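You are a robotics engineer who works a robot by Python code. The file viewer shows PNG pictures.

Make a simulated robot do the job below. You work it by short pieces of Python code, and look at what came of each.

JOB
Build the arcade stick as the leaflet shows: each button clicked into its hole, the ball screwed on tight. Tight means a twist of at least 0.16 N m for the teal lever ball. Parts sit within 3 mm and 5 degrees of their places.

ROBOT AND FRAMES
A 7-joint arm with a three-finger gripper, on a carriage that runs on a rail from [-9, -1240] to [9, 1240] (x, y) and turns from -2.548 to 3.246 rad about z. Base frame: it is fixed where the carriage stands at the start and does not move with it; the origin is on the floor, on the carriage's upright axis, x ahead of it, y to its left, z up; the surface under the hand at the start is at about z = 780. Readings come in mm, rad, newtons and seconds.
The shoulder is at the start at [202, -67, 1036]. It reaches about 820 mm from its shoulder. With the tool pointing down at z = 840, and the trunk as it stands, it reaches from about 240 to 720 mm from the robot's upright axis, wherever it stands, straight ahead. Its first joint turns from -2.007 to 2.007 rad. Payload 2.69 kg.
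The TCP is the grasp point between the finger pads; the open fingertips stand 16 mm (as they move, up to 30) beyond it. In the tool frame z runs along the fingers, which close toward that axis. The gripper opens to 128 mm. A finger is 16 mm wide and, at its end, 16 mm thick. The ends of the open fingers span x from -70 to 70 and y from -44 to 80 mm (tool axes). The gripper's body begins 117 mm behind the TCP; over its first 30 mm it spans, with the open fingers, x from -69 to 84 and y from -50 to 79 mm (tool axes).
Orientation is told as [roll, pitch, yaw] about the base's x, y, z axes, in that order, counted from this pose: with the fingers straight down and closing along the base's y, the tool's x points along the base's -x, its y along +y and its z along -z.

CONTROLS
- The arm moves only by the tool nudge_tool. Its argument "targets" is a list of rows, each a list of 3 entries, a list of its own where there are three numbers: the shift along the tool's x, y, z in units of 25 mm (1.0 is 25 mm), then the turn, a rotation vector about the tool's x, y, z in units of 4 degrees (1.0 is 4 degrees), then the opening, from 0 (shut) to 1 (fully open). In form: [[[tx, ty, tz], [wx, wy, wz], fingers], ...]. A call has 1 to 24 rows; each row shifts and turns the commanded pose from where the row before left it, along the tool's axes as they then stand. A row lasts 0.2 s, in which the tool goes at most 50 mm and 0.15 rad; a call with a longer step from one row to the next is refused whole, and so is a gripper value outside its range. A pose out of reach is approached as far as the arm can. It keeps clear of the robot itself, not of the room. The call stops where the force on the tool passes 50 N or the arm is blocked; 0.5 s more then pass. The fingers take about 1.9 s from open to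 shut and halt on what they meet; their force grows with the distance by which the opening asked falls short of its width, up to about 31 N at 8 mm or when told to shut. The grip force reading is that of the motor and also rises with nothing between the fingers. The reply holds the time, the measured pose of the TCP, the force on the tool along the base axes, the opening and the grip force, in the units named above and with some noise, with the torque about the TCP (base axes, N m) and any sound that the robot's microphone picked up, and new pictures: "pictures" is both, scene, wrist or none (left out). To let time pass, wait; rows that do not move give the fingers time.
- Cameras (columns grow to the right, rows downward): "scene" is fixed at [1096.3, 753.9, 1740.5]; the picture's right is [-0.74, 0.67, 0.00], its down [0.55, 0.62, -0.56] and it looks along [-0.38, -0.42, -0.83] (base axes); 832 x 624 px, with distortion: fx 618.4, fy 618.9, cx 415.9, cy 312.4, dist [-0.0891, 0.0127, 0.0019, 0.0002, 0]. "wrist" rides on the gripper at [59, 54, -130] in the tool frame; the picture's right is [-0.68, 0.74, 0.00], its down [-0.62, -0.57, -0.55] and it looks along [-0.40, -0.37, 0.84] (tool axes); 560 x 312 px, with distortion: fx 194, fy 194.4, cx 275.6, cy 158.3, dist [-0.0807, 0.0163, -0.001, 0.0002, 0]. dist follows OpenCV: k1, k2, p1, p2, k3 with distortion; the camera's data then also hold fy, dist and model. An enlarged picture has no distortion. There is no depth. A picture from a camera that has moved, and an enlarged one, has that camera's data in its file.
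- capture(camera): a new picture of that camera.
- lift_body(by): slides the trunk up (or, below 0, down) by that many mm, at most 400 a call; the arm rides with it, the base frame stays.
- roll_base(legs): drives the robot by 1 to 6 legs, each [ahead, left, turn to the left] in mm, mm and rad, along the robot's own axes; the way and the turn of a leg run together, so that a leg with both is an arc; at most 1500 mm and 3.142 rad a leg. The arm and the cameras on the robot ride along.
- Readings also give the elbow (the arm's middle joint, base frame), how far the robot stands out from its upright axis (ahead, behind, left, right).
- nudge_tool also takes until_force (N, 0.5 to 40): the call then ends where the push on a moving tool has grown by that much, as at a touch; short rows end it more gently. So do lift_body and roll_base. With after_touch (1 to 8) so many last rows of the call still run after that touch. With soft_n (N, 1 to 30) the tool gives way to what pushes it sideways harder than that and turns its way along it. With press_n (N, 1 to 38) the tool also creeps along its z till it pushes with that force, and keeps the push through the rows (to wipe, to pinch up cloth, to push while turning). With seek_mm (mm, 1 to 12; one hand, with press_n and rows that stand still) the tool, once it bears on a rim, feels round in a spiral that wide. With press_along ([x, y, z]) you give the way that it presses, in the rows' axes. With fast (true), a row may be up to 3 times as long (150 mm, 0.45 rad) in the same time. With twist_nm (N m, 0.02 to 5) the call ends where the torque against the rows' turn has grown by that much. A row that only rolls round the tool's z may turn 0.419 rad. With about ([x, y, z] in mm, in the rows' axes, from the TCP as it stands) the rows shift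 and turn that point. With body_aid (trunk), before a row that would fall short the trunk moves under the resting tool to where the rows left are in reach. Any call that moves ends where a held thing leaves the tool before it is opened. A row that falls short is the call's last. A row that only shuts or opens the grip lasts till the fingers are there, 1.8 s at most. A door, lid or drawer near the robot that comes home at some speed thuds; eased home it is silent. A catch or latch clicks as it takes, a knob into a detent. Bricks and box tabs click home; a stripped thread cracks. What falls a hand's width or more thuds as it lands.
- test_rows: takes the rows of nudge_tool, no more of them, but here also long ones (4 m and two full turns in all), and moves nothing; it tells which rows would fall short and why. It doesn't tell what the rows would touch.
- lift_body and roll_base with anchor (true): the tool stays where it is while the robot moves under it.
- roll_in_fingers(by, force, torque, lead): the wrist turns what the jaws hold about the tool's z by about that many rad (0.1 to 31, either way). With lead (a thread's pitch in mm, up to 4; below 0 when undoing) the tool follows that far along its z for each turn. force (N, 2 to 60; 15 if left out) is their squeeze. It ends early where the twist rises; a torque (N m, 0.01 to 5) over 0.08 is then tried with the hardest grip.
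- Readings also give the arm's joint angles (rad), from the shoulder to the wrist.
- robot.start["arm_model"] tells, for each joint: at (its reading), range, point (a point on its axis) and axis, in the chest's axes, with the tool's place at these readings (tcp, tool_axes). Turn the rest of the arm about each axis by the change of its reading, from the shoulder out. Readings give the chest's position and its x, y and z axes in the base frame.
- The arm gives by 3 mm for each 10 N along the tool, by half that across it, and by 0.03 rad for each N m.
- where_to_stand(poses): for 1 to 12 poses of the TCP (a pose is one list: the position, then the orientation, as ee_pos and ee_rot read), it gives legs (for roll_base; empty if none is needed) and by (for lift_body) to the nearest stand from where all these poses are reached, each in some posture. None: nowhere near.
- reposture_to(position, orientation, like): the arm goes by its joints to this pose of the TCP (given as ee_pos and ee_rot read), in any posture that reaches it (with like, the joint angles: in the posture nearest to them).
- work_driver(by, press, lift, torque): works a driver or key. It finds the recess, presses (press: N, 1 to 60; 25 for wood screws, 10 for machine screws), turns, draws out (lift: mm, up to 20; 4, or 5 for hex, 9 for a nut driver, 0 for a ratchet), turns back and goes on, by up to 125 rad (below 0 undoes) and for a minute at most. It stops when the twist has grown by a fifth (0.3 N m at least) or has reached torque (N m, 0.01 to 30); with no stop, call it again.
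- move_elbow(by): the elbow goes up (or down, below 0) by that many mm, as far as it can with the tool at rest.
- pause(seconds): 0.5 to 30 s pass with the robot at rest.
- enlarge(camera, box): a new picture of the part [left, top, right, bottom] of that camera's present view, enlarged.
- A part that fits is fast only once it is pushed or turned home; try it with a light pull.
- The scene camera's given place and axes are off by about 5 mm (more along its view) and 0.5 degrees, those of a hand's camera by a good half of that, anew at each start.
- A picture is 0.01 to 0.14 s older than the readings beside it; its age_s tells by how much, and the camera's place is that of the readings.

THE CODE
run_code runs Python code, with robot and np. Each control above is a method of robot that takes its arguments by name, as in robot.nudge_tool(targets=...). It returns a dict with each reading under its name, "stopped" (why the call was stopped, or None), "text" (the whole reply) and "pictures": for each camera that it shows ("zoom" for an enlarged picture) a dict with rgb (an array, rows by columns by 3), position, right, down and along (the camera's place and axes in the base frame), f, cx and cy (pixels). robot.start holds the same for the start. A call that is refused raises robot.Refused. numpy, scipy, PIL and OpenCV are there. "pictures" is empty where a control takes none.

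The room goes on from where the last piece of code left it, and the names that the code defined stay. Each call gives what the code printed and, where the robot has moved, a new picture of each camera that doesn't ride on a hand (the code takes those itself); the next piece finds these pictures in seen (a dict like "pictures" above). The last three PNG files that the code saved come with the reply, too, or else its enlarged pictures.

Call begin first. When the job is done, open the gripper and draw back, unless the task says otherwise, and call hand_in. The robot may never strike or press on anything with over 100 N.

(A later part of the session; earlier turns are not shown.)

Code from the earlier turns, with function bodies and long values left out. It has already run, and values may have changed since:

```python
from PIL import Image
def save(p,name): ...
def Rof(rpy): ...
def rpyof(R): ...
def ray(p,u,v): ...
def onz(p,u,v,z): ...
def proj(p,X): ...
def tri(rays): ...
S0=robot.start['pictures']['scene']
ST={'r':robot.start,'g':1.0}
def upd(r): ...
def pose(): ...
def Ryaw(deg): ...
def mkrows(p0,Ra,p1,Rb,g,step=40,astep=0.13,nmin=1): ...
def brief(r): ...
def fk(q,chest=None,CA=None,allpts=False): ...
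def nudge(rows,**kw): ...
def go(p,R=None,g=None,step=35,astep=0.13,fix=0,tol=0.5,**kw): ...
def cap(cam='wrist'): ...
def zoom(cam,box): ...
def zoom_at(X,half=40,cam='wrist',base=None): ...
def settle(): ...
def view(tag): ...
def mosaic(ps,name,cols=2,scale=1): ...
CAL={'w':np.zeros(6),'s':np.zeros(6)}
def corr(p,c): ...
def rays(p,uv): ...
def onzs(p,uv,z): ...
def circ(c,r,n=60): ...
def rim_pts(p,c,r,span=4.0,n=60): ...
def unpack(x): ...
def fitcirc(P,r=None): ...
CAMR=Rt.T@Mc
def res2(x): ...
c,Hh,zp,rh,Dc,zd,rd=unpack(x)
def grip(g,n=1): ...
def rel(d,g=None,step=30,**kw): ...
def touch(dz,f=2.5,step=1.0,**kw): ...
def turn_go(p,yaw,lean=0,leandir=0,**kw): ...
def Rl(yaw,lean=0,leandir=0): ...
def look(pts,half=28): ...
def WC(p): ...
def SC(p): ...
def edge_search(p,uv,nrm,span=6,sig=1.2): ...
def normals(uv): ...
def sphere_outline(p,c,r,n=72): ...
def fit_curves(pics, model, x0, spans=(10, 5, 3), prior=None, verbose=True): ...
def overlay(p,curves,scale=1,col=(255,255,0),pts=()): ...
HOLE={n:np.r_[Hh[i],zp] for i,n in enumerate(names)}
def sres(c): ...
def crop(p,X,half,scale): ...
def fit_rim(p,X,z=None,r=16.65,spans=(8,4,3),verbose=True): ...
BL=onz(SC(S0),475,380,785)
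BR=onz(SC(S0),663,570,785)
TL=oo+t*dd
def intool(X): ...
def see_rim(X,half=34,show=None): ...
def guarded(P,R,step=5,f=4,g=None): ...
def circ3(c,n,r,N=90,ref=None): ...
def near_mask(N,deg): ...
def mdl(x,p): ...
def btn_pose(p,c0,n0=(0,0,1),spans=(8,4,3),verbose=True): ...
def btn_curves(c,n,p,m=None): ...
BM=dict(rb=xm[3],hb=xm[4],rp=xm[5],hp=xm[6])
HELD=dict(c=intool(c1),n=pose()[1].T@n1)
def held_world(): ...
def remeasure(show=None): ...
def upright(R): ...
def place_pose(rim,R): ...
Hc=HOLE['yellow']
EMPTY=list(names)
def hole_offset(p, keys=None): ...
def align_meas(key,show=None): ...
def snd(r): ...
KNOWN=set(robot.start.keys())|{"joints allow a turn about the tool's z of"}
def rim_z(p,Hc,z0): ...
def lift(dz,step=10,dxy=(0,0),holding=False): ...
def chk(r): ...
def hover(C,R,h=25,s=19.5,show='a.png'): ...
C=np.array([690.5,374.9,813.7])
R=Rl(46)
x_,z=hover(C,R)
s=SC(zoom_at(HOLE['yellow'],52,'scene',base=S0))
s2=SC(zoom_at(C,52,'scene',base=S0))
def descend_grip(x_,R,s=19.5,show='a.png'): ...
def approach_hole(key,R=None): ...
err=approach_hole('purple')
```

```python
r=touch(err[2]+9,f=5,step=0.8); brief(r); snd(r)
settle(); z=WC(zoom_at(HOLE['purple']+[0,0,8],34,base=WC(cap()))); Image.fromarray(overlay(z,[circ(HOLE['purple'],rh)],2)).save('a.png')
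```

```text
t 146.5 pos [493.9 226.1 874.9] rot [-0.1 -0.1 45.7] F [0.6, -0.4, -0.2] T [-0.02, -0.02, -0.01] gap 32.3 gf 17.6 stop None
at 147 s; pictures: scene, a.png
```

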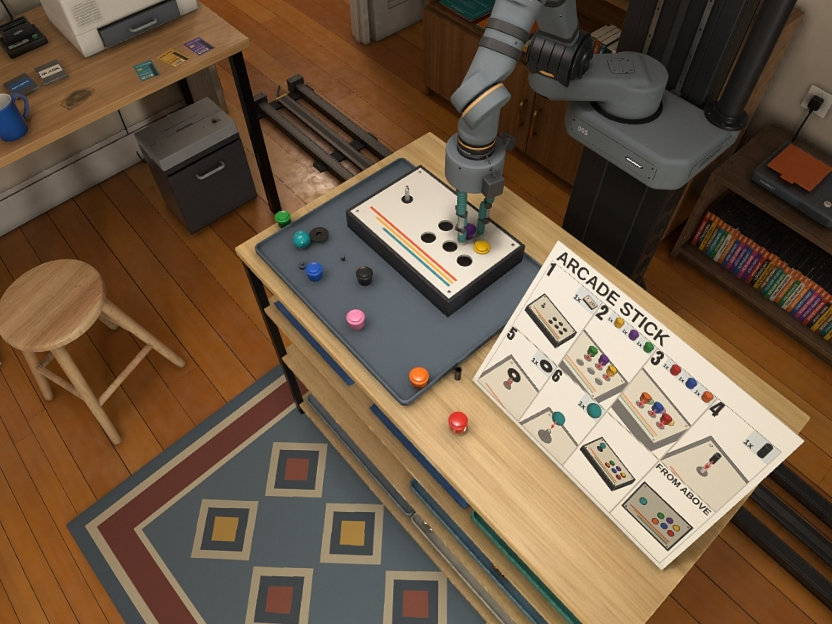

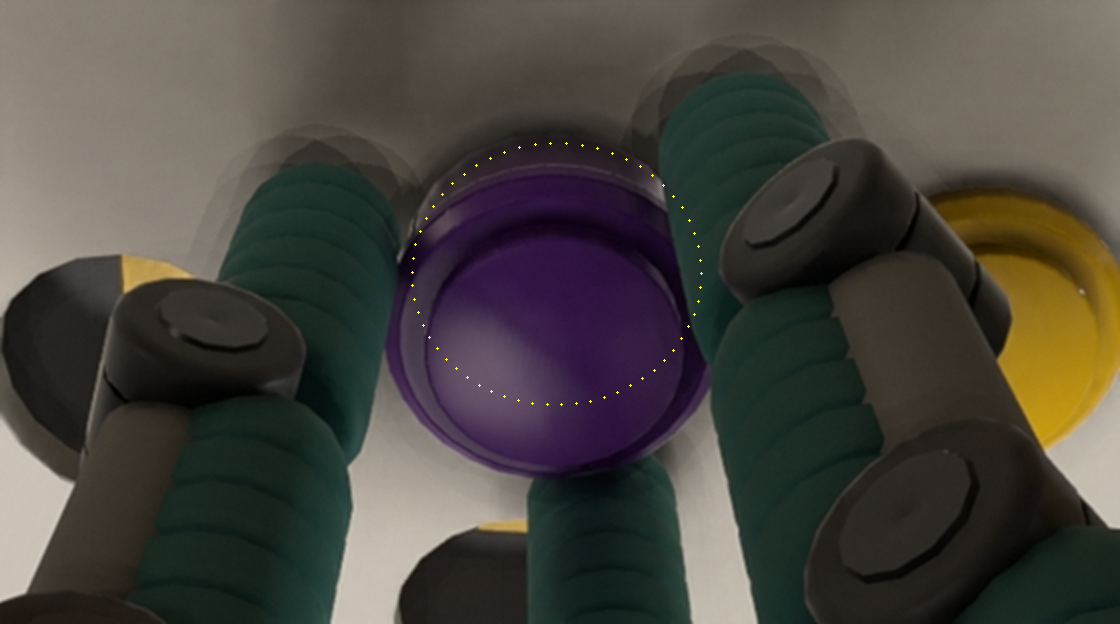

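```python
def snd(r):
    for k in r:
        if k not in KNOWN and not k.startswith('stopped in'): print('>>',k,':',r[k])
def release_press(key,fmax=20):
    Hc=HOLE[key]
    chk(grip(0.32)); lift(22)
    chk(grip(0.04)); Rv=Ryaw(ST['yaw']); chk(go(Hc+[0,0,42],Rv,step=8)); ST['lean']=(0,0); brief(ST['r'])
    r=touch(14,f=3,step=0.7); brief(r); snd(r)
    r=touch(fmax*0.33,f=fmax,step=0.5); brief(r); snd(r)
    lift(8,step=4); lift(45); brief(ST['r'])
    if key in EMPTY: EMPTY.remove(key)
release_press('purple')
chk(grip(0.40)); settle(); z=WC(zoom_at(HOLE['purple'],45,base=WC(cap()))); Image.fromarray(overlay(z,[circ(HOLE[k]+[0,0,2],16.65) for k in ('purple','yellow')],2)).save('a.png')
```

```text
t 150.1 pos [495.  227.  884.1] rot [-0.1  0.  46. ] F [0.1, 0.0, 1.1] T [-0.01, 0.0, -0.01] gap 5.8 gf 0.1 stop None
t 153.7 pos [494.2 226.3 876.2] rot [-0.1  0.  46. ] F [-0.3, -1.2, 0.0] T [-0.01, -0.01, 0.01] gap 4.9 gf 0.2 stop stopped in row 16: the force on the tool changed by as much as was asked; the commanded pose now lies on the row's line, as far along as the tool got
>> heard : snap
t 156.8 pos [494.1 226.2 875.8] rot [-0.3 -0.1 45.8] F [-0.4, -0.3, 15.4] T [-0.05, 0.02, 0.0] gap 4.3 gf 0.0 stop None
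t 159.0 pos [493.8 225.9 921.4] rot [-0.2 -0.1 45.9] F [0.9, -0.1, -0.8] T [-0.01, 0.0, -0.03] gap 5.7 gf 0.0 stop None
at 161 s; pictures: scene, a.png
```

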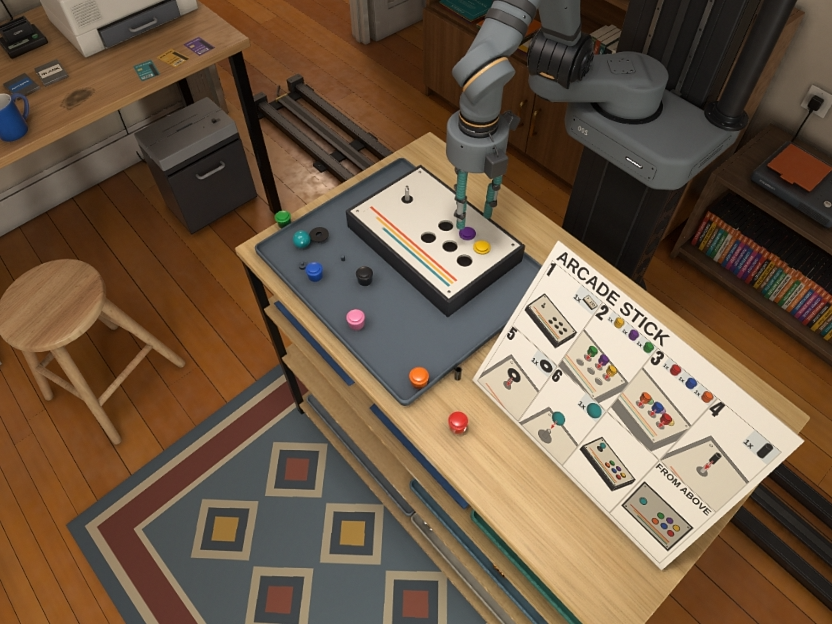

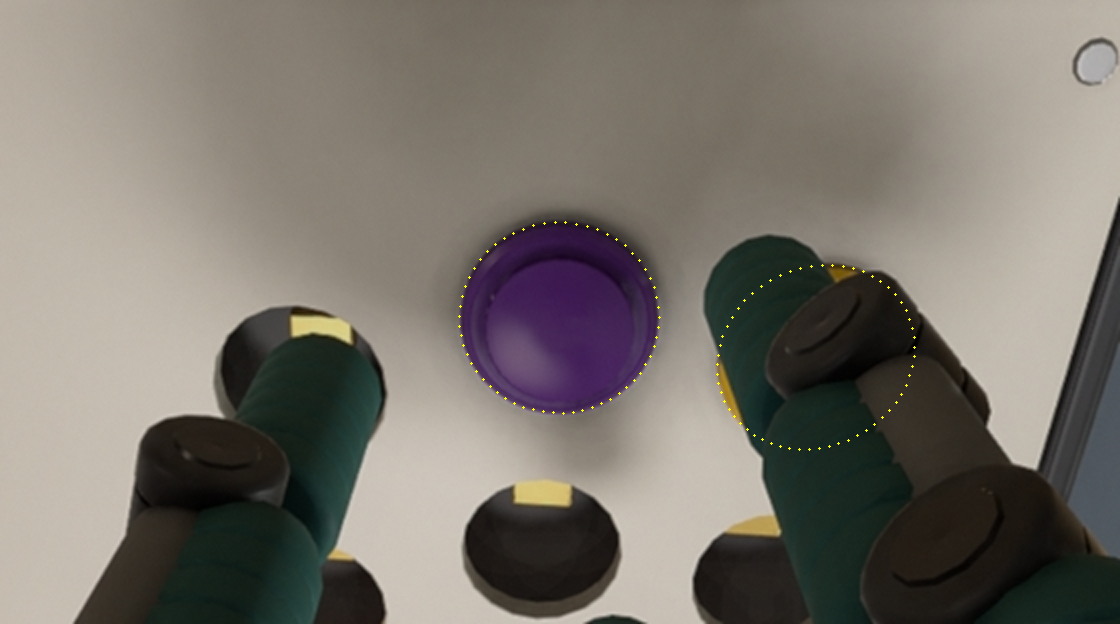

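```python
chk(go([540,225,965]))
r=upd(robot.roll_base(legs=[[-2.3,-310,0]])); brief(r); print(r['robot x, y, heading'])
chk(turn_go([690,-80,920],60,g=0.37))
C=np.array([719.2,-87.8,806.5]); R=Rl(60)
p0,Ra=pose(); P=C-19.5*R[:,2]
print(robot.test_rows(targets=mkrows(p0,Ra,P+[0,0,55],R,0.37,50)+mkrows(P+[0,0,55],R,P,R,0.37,50))['text'])
x_,z=hover(C,R); print(ST['r']['joint angles'])
x3=fit_curves([z],lambda x,p:btn_curves(x[:3],[0,0,1],p),x_,(6,3))
save(zoom_at(C,52,'scene',base=S0),'b.png')
```

```text
t 163.8 pos [538.3 -78.7 965.8] rot [-0.1  0.2 46. ] F [0.0, 0.7, 0.5] T [-0.01, 0.02, -0.01] gap 51.4 gf 0.1 stop None
[0.9, -56.1, 0.009]
every row is in reach
t 167.3 pos [719.9 -87.2 851.5] rot [-0.5  0.2 59.9] F [0.9, 0.6, -0.3] T [-0.04, 0.0, -0.02] gap 47.5 gf 0.1 stop None
fit [718.51 -86.9 ] n 90 med px 0.28
rim [718.51 -86.9  806.5 ] in tool [-0.64  1.01 44.59]
[0.279, -0.3, 1.101, 0.716, -0.471, 1.571, -1.484]
fit [718.78 -86.87 806.13] n 184 med px 0.31
at 168 s; pictures: scene, a.png, b.png
```

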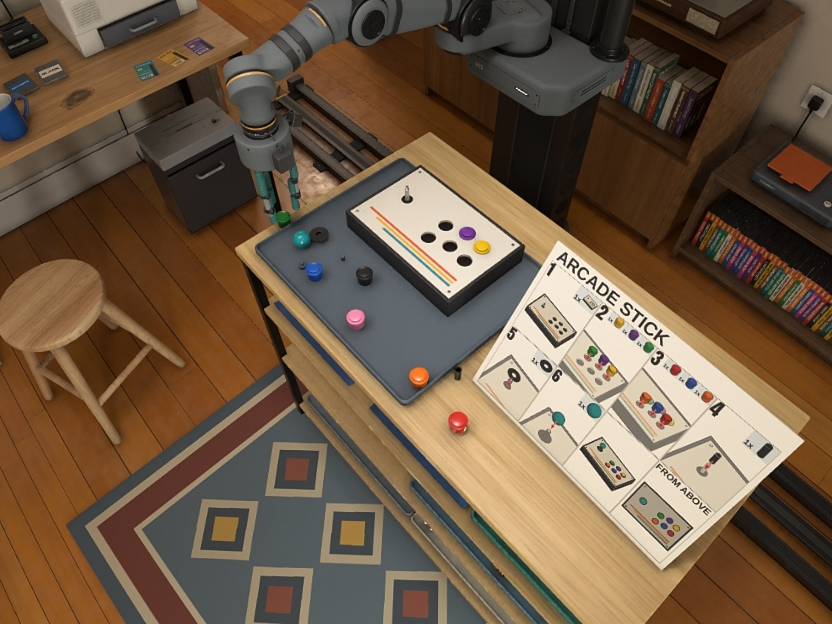

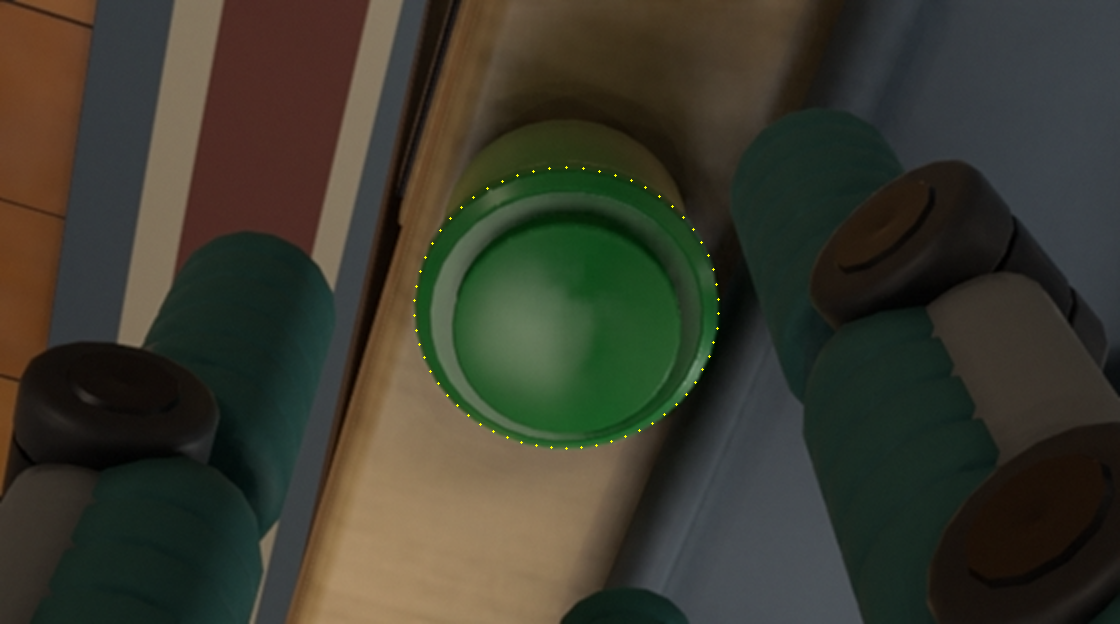

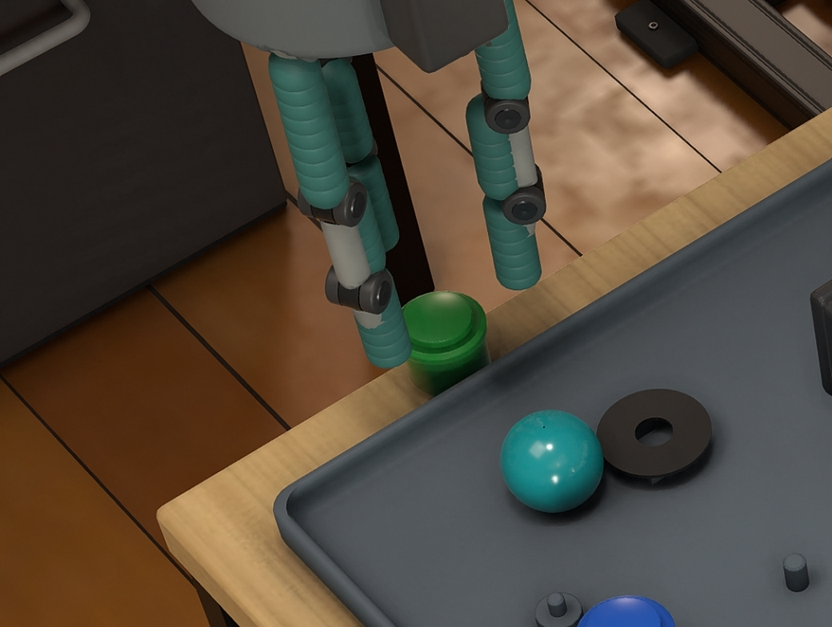

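```python
C=np.array([718.8,-87.0,806.3]); P=C-20*R[:,2]
chk(guarded(P+[0,0,9],R,step=4)); brief(ST['r'])
r=touch(pose()[0][2]-P[2],f=2.5,step=0.6); brief(r)
x2,z=see_rim(C,show='a.png'); print(intool(x2))
save(zoom_at(C,52,'scene',base=S0),'b.png')
```

```text
t 169.1 pos [719.2 -86.5 836.7] rot [ 0.1  0.  60. ] F [0.0, 0.2, 0.1] T [0.01, -0.01, 0.02] gap 47.1 gf 0.0 stop None
t 172.9 pos [719.3 -86.6 828.1] rot [ 0.1  0.  60. ] F [0.9, -0.3, -0.8] T [0.04, 0.01, -0.01] gap 47.1 gf 0.0 stop stopped in row 17: the force on the tool changed by as much as was asked; the commanded pose now lies on the row's line, as far along as the tool got
fit [719.71 -86.59] n 90 med px 0.23
[ 1.33 -1.5  22.2 ]
at 173 s; pictures: scene, a.png, b.png
```

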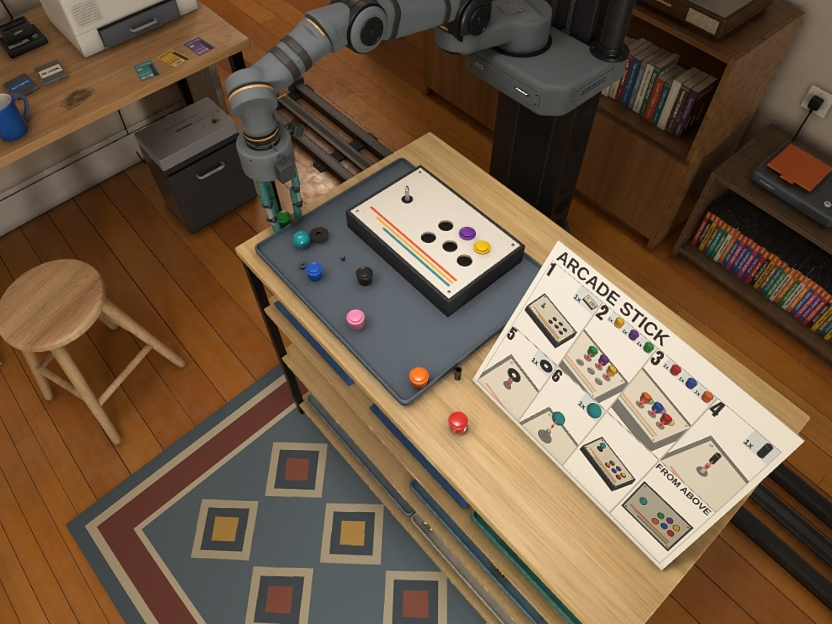

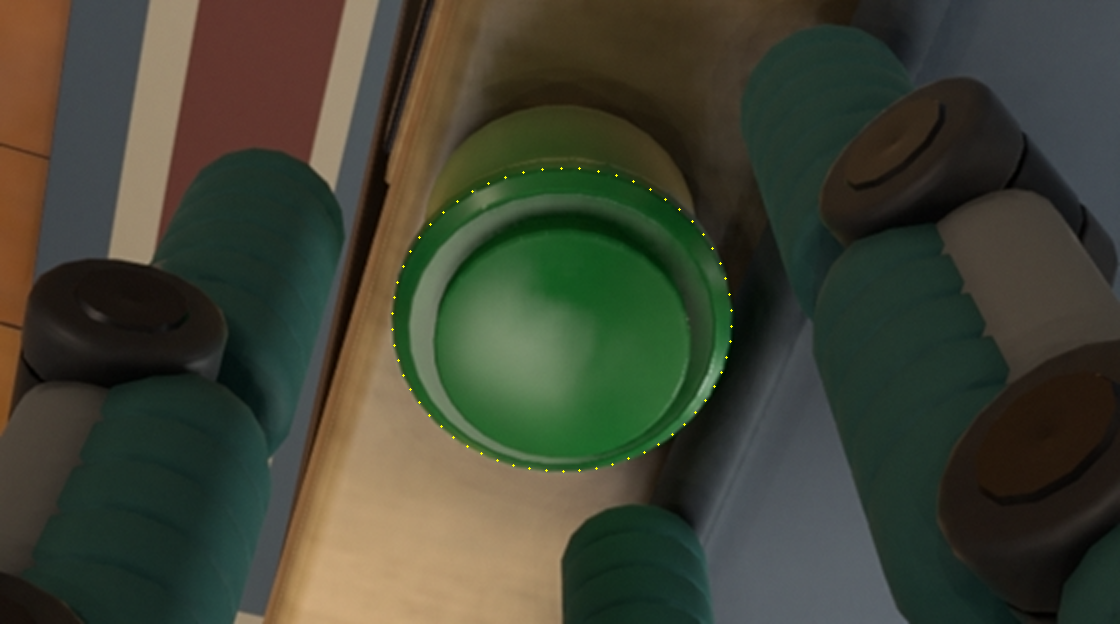

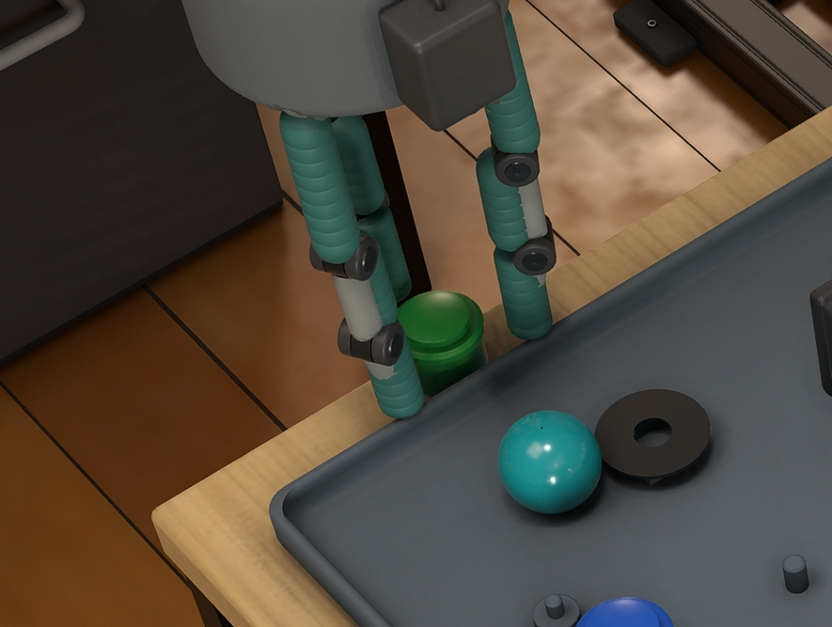

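```python
chk(grip(0.30)); r=touch(2,f=2.5,step=0.4); brief(r)
chk(grip(0.21)); brief(settle())
z1=WC(zoom_at(x2,34,base=WC(cap()))); c1,n1=btn_pose(z1,x2); HELD.update(c=intool(c1),n=pose()[1].T@n1)
lift(3,step=1,holding=True); brief(ST['r']); z,c,n=remeasure()
Image.fromarray(overlay(z,[a for a,m in btn_curves(c,n,z)],2)).save('a.png')
```

```text
t 175.2 pos [718.5 -85.7 827.8] rot [ 0.1  0.  60. ] F [0.2, -0.2, 1.1] T [0.0, 0.0, 0.04] gap 38.0 gf 0.0 stop stopped in row 3: the force on the tool changed by as much as was asked; the commanded pose now lies on the row's line, as far along as the tool got
t 176.4 pos [720.3 -86.  828.7] rot [ 0.1  0.  60. ] F [0.6, -0.4, -0.2] T [-0.04, 0.0, 0.0] gap 32.5 gf 17.9 stop None
rim [719.96 -85.38 806.32] tilt deg [ 0.25 -0.07] in tool [-0.36  0.58 22.38] axis in tool deg [0.06 0.19]
t 177.4 pos [719.6 -85.4 830.4] rot [ 0.1  0.  60. ] F [0.6, 0.0, 0.4] T [-0.05, -0.03, 0.03] gap 32.5 gf 17.5 stop None
rim [719.07 -86.   809.31] tilt deg [-1.42 -0.56] in tool [ 0.78  0.14 20.99] axis in tool deg [-1.2  -1.01]
at 178 s; pictures: scene, a.png
```

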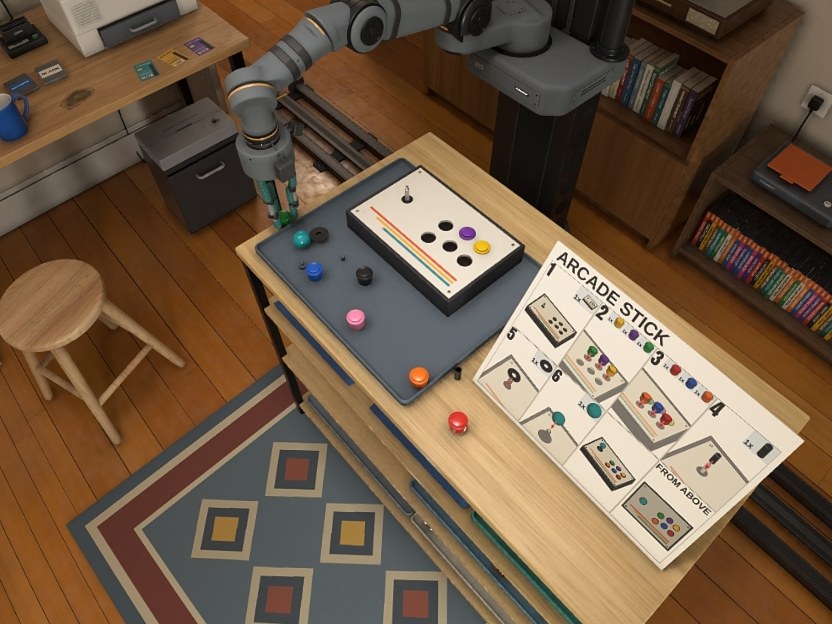

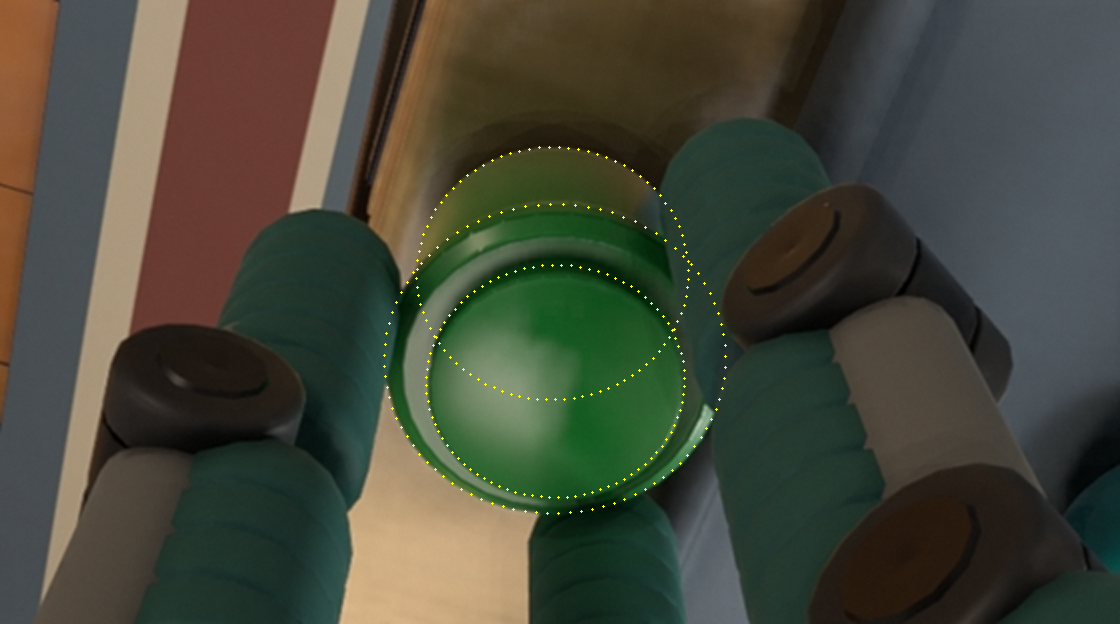

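```python
def camM(p): return np.array([p['right'],p['down'],p['along']]).T
def set_held(p,c,n):
    M=camM(p); HELD.update(c=intool(c),n=pose()[1].T@n,cc=M.T@(c-p['position']),nc=M.T@n)
def remeasure(show=None):
    settle(); w=WC(cap()); M=camM(w); c=w['position']+M@HELD['cc']; n=M@HELD['nc']
    z=WC(zoom_at(c-n*12,34,base=w)); M=camM(z); c=z['position']+M@HELD['cc']; n=M@HELD['nc']
    c,n=btn_pose(z,c,n,spans=(4,3,2.5)); set_held(z,c,n)
    return z,c,n
def descend_grip(x_,R,s=19.5,show='a.png'):
    P=np.array(x_)-s*R[:,2]
    chk(guarded(P,R,step=4)); brief(ST['r'])
    x2,z=see_rim(x_); t=intool(x2); print('rim in tool',t)
    if np.hypot(*t[:2])>2.0:
        e=pose()[1]@np.r_[t[:2],0]; chk(rel([e[0]*.7,e[1]*.7,0])); x2,z=see_rim(x_); print('rim in tool',intool(x2))
    chk(grip(0.31)); chk(grip(0.21)); brief(settle())
    z1=WC(zoom_at(x2,34,base=WC(cap()))); c1,n1=btn_pose(z1,x2); set_held(z1,c1,n1)
    if show: Image.fromarray(overlay(z1,[c for c,m in btn_curves(c1,n1,z1)],2)).save(show)
set_held(z1,c1,n1)
lift(20,step=5,holding=True); z,c,n=remeasure()
chk(go([700,-50,905],step=20)); chk(go([620,60,935])); z,c,n=remeasure()
chk(turn_go([560,170,925],46)); 
err=approach_hole('green')
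```

```text
rim [718.54 -86.52 827.35] tilt deg [0.27 0.16] in tool [-0.48  0.1  22.65] axis in tool deg [0.27 0.09]
rim [619.12  61.07 914.91] tilt deg [0.09 0.2 ] in tool [-0.15 -0.16 22.59] axis in tool deg [ 0.27 -0.02]
t 184.9 pos [511.5 181.9 916.4] rot [-0.1  0.1 46. ] F [-0.1, -0.5, 0.0] T [0.03, 0.03, 0.0] gap 32.9 gf 17.9 stop None
rim [510.7  180.97 893.93] tilt deg [0.16 0.05] in tool [ 1.2   0.07 22.57] axis in tool deg [0.09 0.08]
panel offset [-0.25 -0.6   0.  ] pts 49 foot - hole [ 1.91  0.22 30.44]
rim [508.47 181.98 869.43] tilt deg [0.16 0.24] in tool [ 1.32 -0.54 21.37] axis in tool deg [ 0.28 -0.05]
panel offset [ 0.24 -0.38  0.  ] pts 33 foot - hole [-0.81  0.94  5.94]
rim [509.47 181.56 868.3 ] tilt deg [0.29 0.29] in tool [ 0.6  -0.61 23.8 ] axis in tool deg [ 0.35 -0.11]
panel offset [-0.04 -0.24  0.  ] pts 39 foot - hole [0.43 0.36 4.81]
rim [509.46 181.68 868.43] tilt deg [0.3  0.24] in tool [ 0.6  -0.59 23.67] axis in tool deg [ 0.32 -0.07]
panel offset [-0.41  0.1   0.  ] pts 36 foot - hole [0.78 0.16 4.95]
rim [508.99 180.93 870.5 ] tilt deg [0.23 0.18] in tool [-0.5  -0.31 19.6 ] axis in tool deg [0.29 0.1 ]
panel offset [1.4  0.76 0.  ] pts 27 foot - hole [-1.47 -1.22  7.02]
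t 190.7 pos [508.9 181.7 890.4] rot [-0.1  0.1 46. ] F [-0.1, -0.4, 0.6] T [0.01, 0.01, 0.0] gap 32.7 gf 18.6 stop None
at 191 s; pictures: scene, a.png
```

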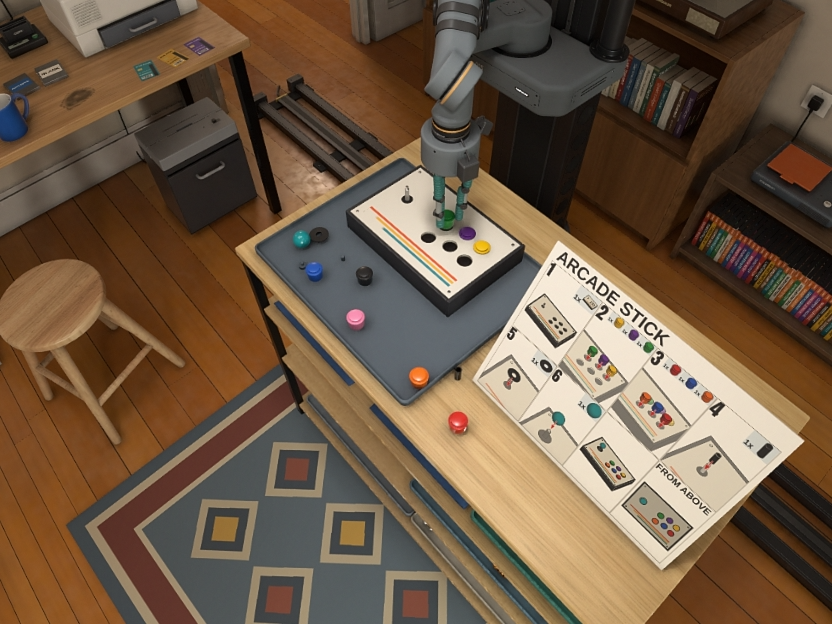

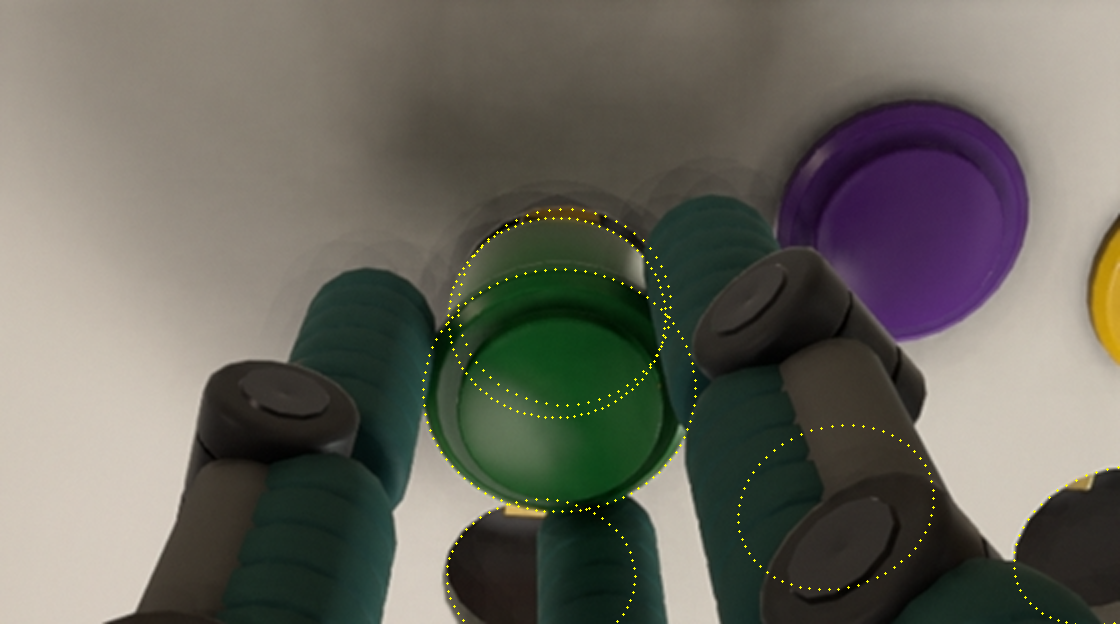

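```python
CAMP=np.array([59.3,54.3,-131.5])
def fused_tcp(p=None):
    r=ST['r']; e,R=pose(); f=fk(r['joint angles'])[0]-np.array([0.5,-0.3,-0.9])
    L=[e,f]
    if p is not None: L.append(np.array(p['position'])-camM(p)@CAMR.T@CAMP)
    return np.mean(L,0)
def WC(p):
    if 'fused' not in p and p.get('tool') is not None and np.allclose(p['tool'][0],pose()[0]):
        p['fused']=fused_tcp(p)+camM(p)@CAMR.T@CAMP
    q=dict(p)
    if 'fused' in p: q['position']=p['fused']
    return corr(q,CAL['w'])
def fine_align(key,n=5,tol=0.5):
    for k in range(n):
        err,d=align_meas(key,'a.png')
        if np.hypot(*err[:2])<tol or k==n-1: break
        chk(rel([-err[0]*.75,-err[1]*.75,0]))
    return err
def approach_hole(key,R=None):
    Hc=HOLE[key]; R=pose()[1] if R is None else R
    P,R=place_pose(Hc+[0,0,BM['hb']+30],R); chk(go(P,R)); brief(ST['r'])
    err,d=align_meas(key)
    p0,Ra=pose(); Rb=upright(Ra); c,n=held_world()
    P=c+np.r_[-err[:2],-(err[2]-4)]-Rb@HELD['c']; chk(guarded(P,Rb))
    err=fine_align(key); brief(ST['r']); return err
def insert(key,err,depth=9):
    r=touch(err[2]+depth,f=5,step=0.8); brief(r); snd(r)
    settle(); z=WC(zoom_at(HOLE[key]+[0,0,8],34,base=WC(cap()))); Image.fromarray(overlay(z,[circ(HOLE[key],rh)],2)).save('b.png')
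    return r
err=fine_align('green')
r=insert('green',err)
```

```text
rim [508.58 181.8  868.86] tilt deg [0.32 0.26] in tool [ 0.15  0.32 21.54] axis in tool deg [0.41 0.11]
panel offset [-0.81 -0.17  0.  ] pts 35 foot - hole [0.3  0.53 5.37]
rim [508.56 181.8  868.81] tilt deg [0.34 0.29] in tool [ 0.1   0.27 21.59] axis in tool deg [0.45 0.1 ]
panel offset [-0.85 -0.17  0.  ] pts 36 foot - hole [0.31 0.53 5.33]
rim [508.6  181.77 868.81] tilt deg [0.37 0.26] in tool [ 0.16  0.28 21.59] axis in tool deg [0.45 0.14]
panel offset [-0.75 -0.24  0.  ] pts 34 foot - hole [0.23 0.57 5.33]
rim [509.18 181.84 870.44] tilt deg [0.31 0.14] in tool [ 0.69  0.17 22.36] axis in tool deg [0.31 0.07]
panel offset [0.99 1.34 0.  ] pts 28 foot - hole [-0.9  -0.89  6.95]
rim [509.1  181.76 870.13] tilt deg [0.31 0.13] in tool [ 0.8   0.17 22.67] axis in tool deg [0.31 0.08]
panel offset [0.86 1.16 0.  ] pts 28 foot - hole [-0.84 -0.77  6.64]
t 198.6 pos [510.4 181.5 875. ] rot [ 0.1  0.  46. ] F [-0.4, -0.6, 0.5] T [-0.01, -0.01, 0.01] gap 32.7 gf 17.2 stop None
at 199 s; pictures: scene, a.png, b.png
```

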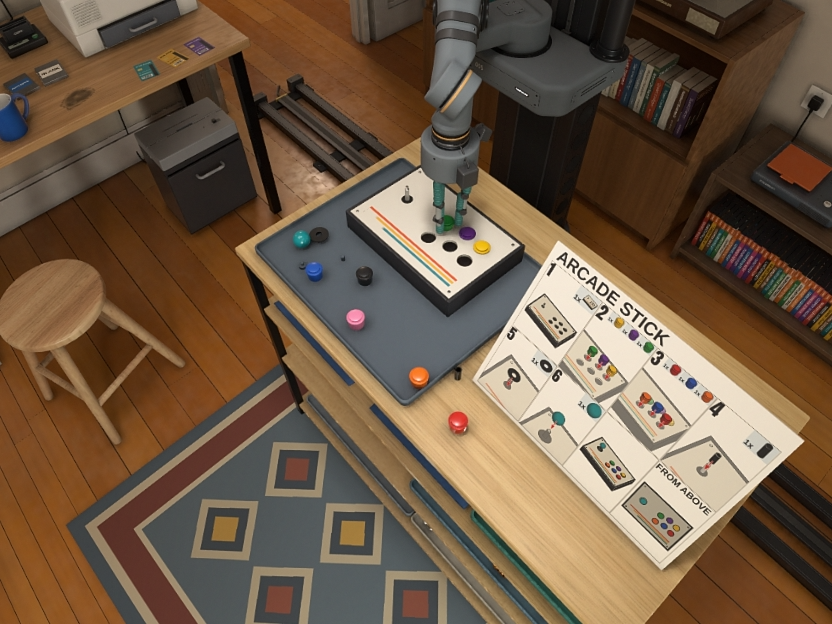

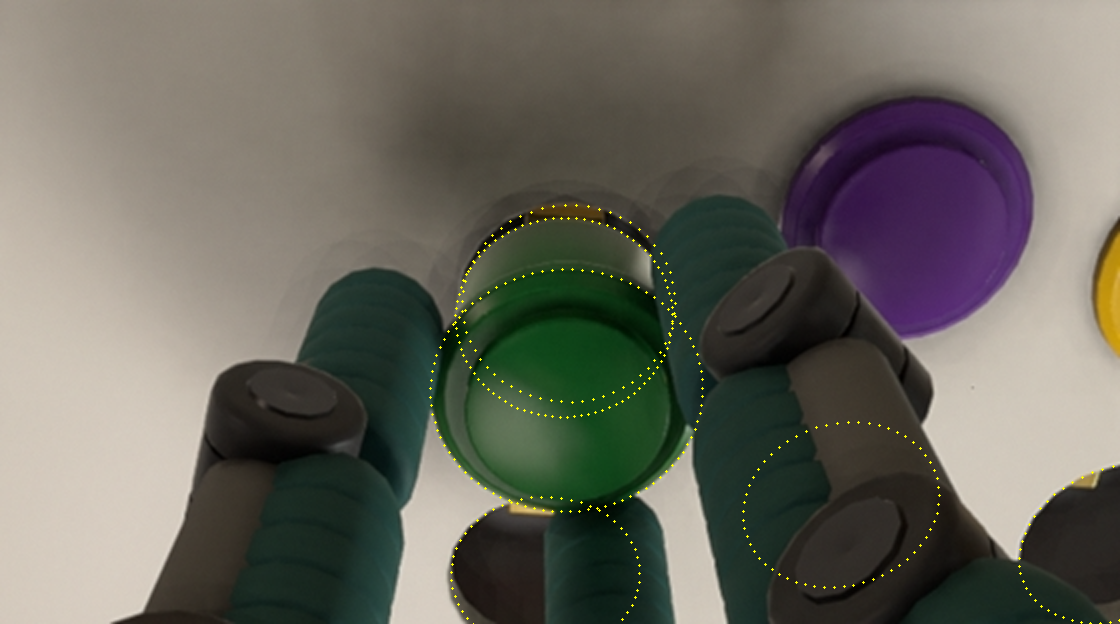

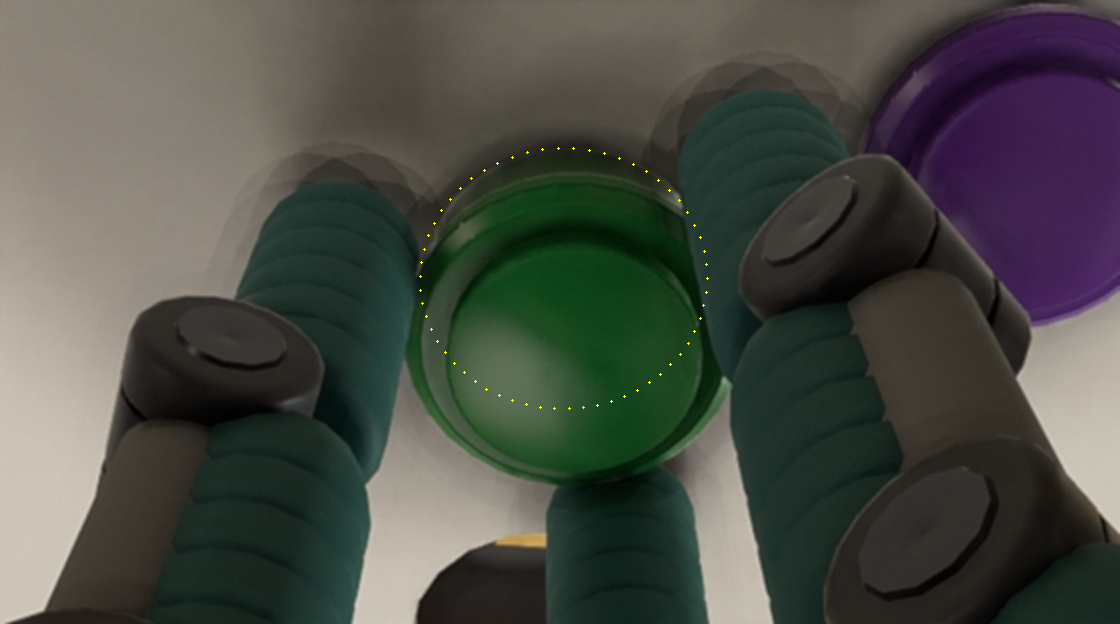

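```python
release_press('green')
chk(go([520,150,965],g=0.38))
r=upd(robot.roll_base(legs=[[2.5,340,0]])); brief(r); print(r['robot x, y, heading'],r['elbow']) if False else None
```

```text
t 202.5 pos [508.2 180.6 881.4] rot [ 0.  -0.1 45.9] F [0.0, 0.4, 0.0] T [-0.02, 0.01, 0.03] gap 5.5 gf 0.0 stop None
t 205.9 pos [508.  178.7 875.7] rot [ 0.  -0.2 45.9] F [0.0, 0.8, 0.4] T [0.01, 0.01, -0.04] gap 5.5 gf 0.0 stop stopped in row 15: the force on the tool changed by as much as was asked; the commanded pose now lies on the row's line, as far along as the tool got
>> heard : snap
t 209.1 pos [508.2 178.6 875.3] rot [-0.1 -0.6 45.8] F [0.1, -0.4, 14.7] T [0.01, 0.0, 0.0] gap 5.3 gf 0.0 stop None
t 211.1 pos [508.5 180.7 922.5] rot [ 0.  -0.2 45.8] F [0.3, 0.1, 0.3] T [-0.01, -0.03, 0.04] gap 5.6 gf 0.1 stop None
t 221.7 pos [519.6 498.1 963.3] rot [-0.1 -0.3 46.2] F [0.3, -0.5, -0.3] T [-0.02, -0.01, 0.02] gap 48.9 gf 0.1 stop None
at 222 s; pictures: scene
```

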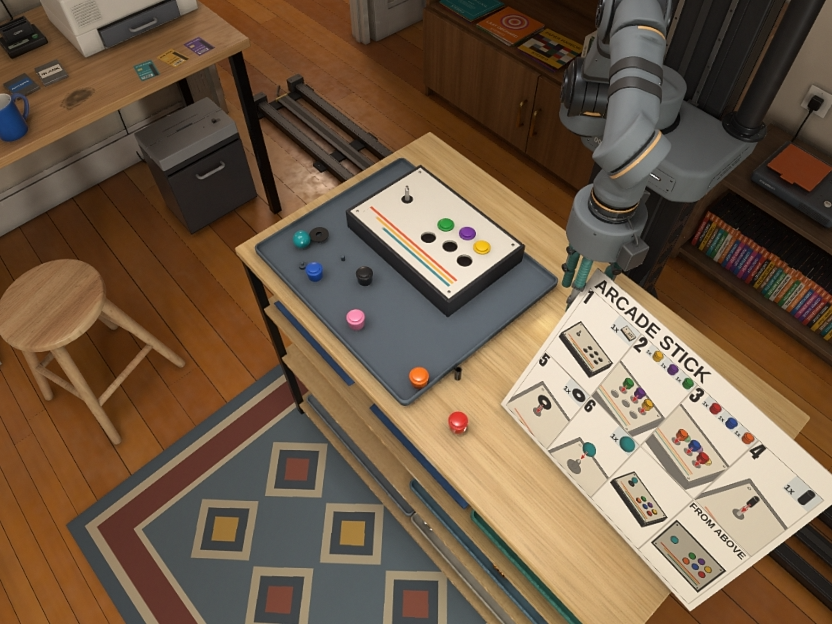

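```python
print(ST['r']['text'])
S1=cap('scene'); save(zoom('scene',[500,200,700,350]),'a.png'); w=cap(); Image.fromarray(overlay(w,[],2)).save('b.png')
save(zoom('scene',[470,250,832,624]),'c.png')
print('BL',onz(SC(S1),502,404,785),'was',BL); print('BR',onz(SC(S1),689,610,785),'was',BR)
print('TL',onz(SC(S1),598,270,1050),'was',TL)
```

```text
t: 221.7
ee_pos: [519.6, 498.1, 963.3]
ee_rot: [-0.002, -0.005, 0.807]
ft_force: [0.3, -0.5, -0.3]
ft_torque: [-0.02, -0.01, 0.02]
finger_gap: 48.9
grip_force: 0.1
joint angles: [0.241, -0.908, 0.461, 1.487, -0.405, 1.408, -0.531]
elbow: [337.3, 355.7, 1295.3]
trunk travel left (down, up): [-672.0, 318.0]
robot x, y, heading: [1.4, 292.3, 0.008]
stands out: [589.0, 219.0, 1161.0, 1743.0]
chest position: [3.0, 291.8, 1054.1]
chest axes: [[1.0, 0.0091, 0.0001], [-0.0091, 1.0, -0.0005], [-0.0001, 0.0005, 1.0]]
BL [681.73 508.82 785.  ] was [683.36 444.66 785.  ]
BR [718.66 925.52 785.  ] was [700.83 864.31 785.  ]
TL [ 539.3   524.05 1050.  ] was [ 541.76  447.95 1049.92]
at 222 s; pictures: a.png, b.png, c.png
```

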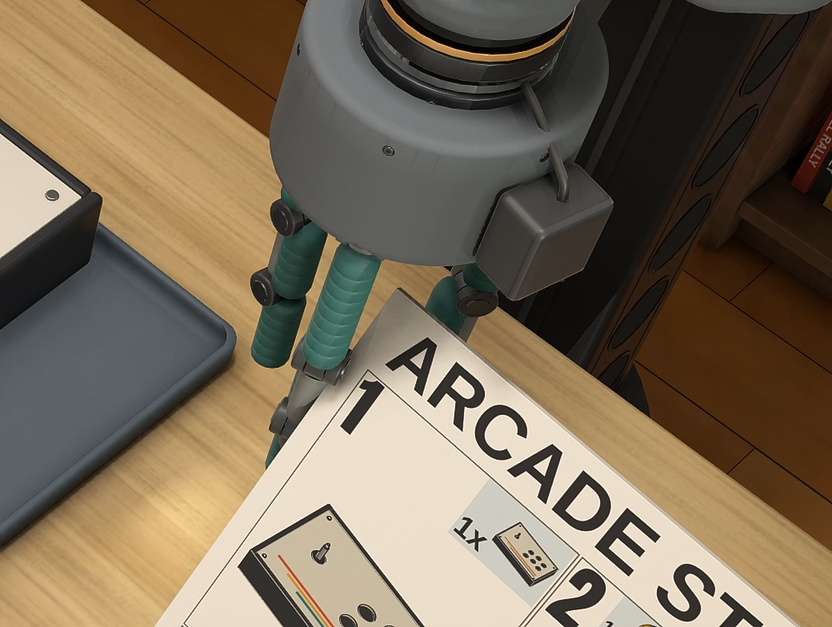

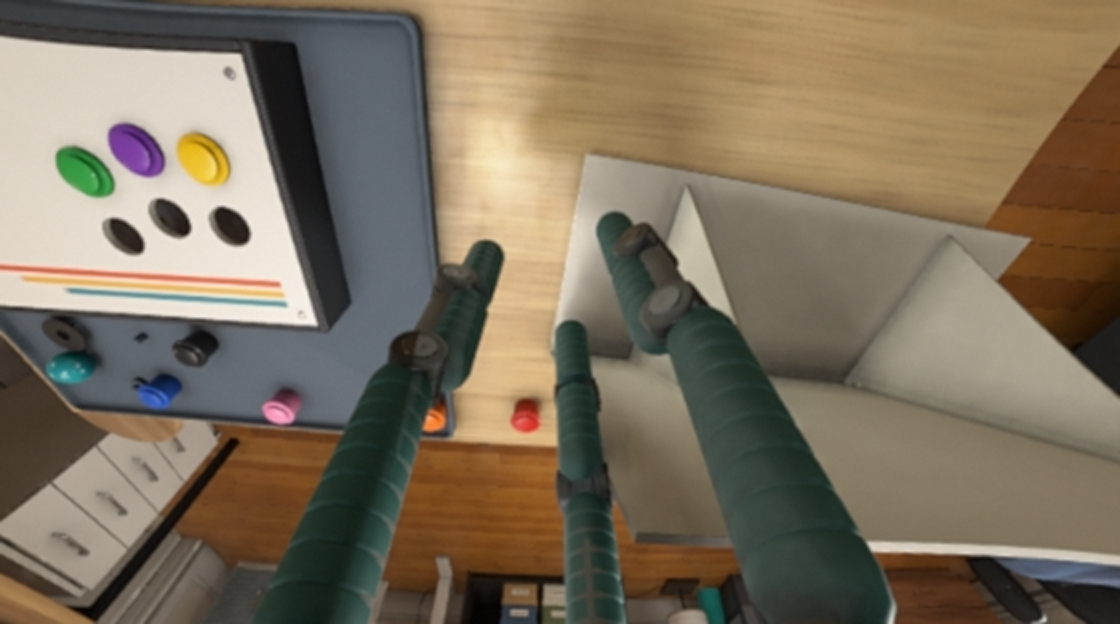

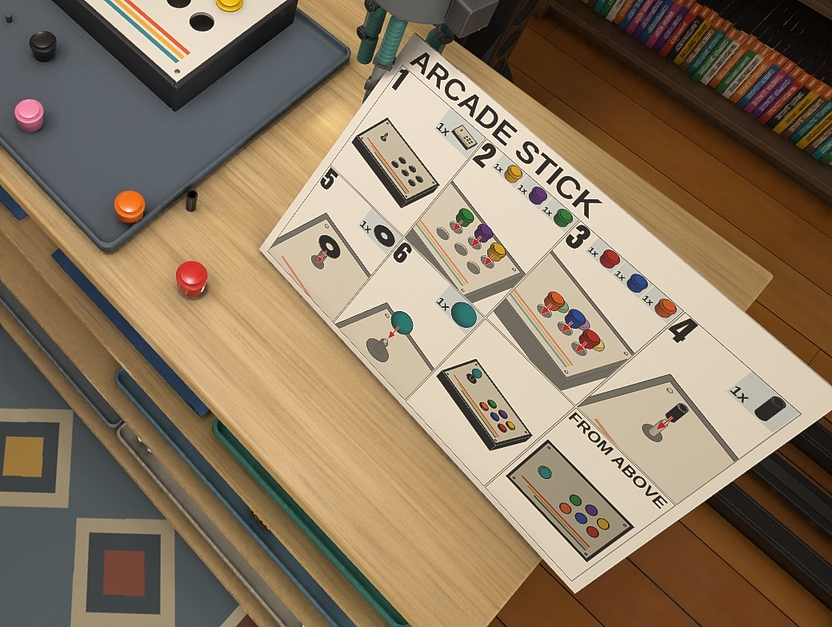

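```python
LEAF0=dict(BL=BL.copy(),BR=BR.copy(),TL=TL.copy())
p0,Ra=pose()
chk(guarded(p0+[-1,-25,0],Ra,step=4,f=3)); brief(ST['r'])
chk(guarded(p0+[-5,-90,0],Ra,step=5,f=3)); brief(ST['r'])
settle(); LW=[WC(cap())]
chk(go([520,330,965])); settle(); LW.append(WC(cap()))
S1=cap('scene'); save(zoom('scene',[470,250,832,624]),'c.png')
mosaic([overlay(w,[],2) for w in LW],'a.png',1)
```

```text
t 223.5 pos [518.7 473.2 962.7] rot [-0.1 -0.3 46.3] F [0.1, 0.0, -0.1] T [-0.01, 0.01, 0.01] gap 48.9 gf 0.1 stop None
t 226.9 pos [514.1 406.5 964.9] rot [-0.1 -0.3 46.3] F [0.0, 0.8, -0.2] T [-0.03, 0.03, 0.01] gap 48.9 gf 0.0 stop None
at 229 s; pictures: scene, c.png, a.png
```

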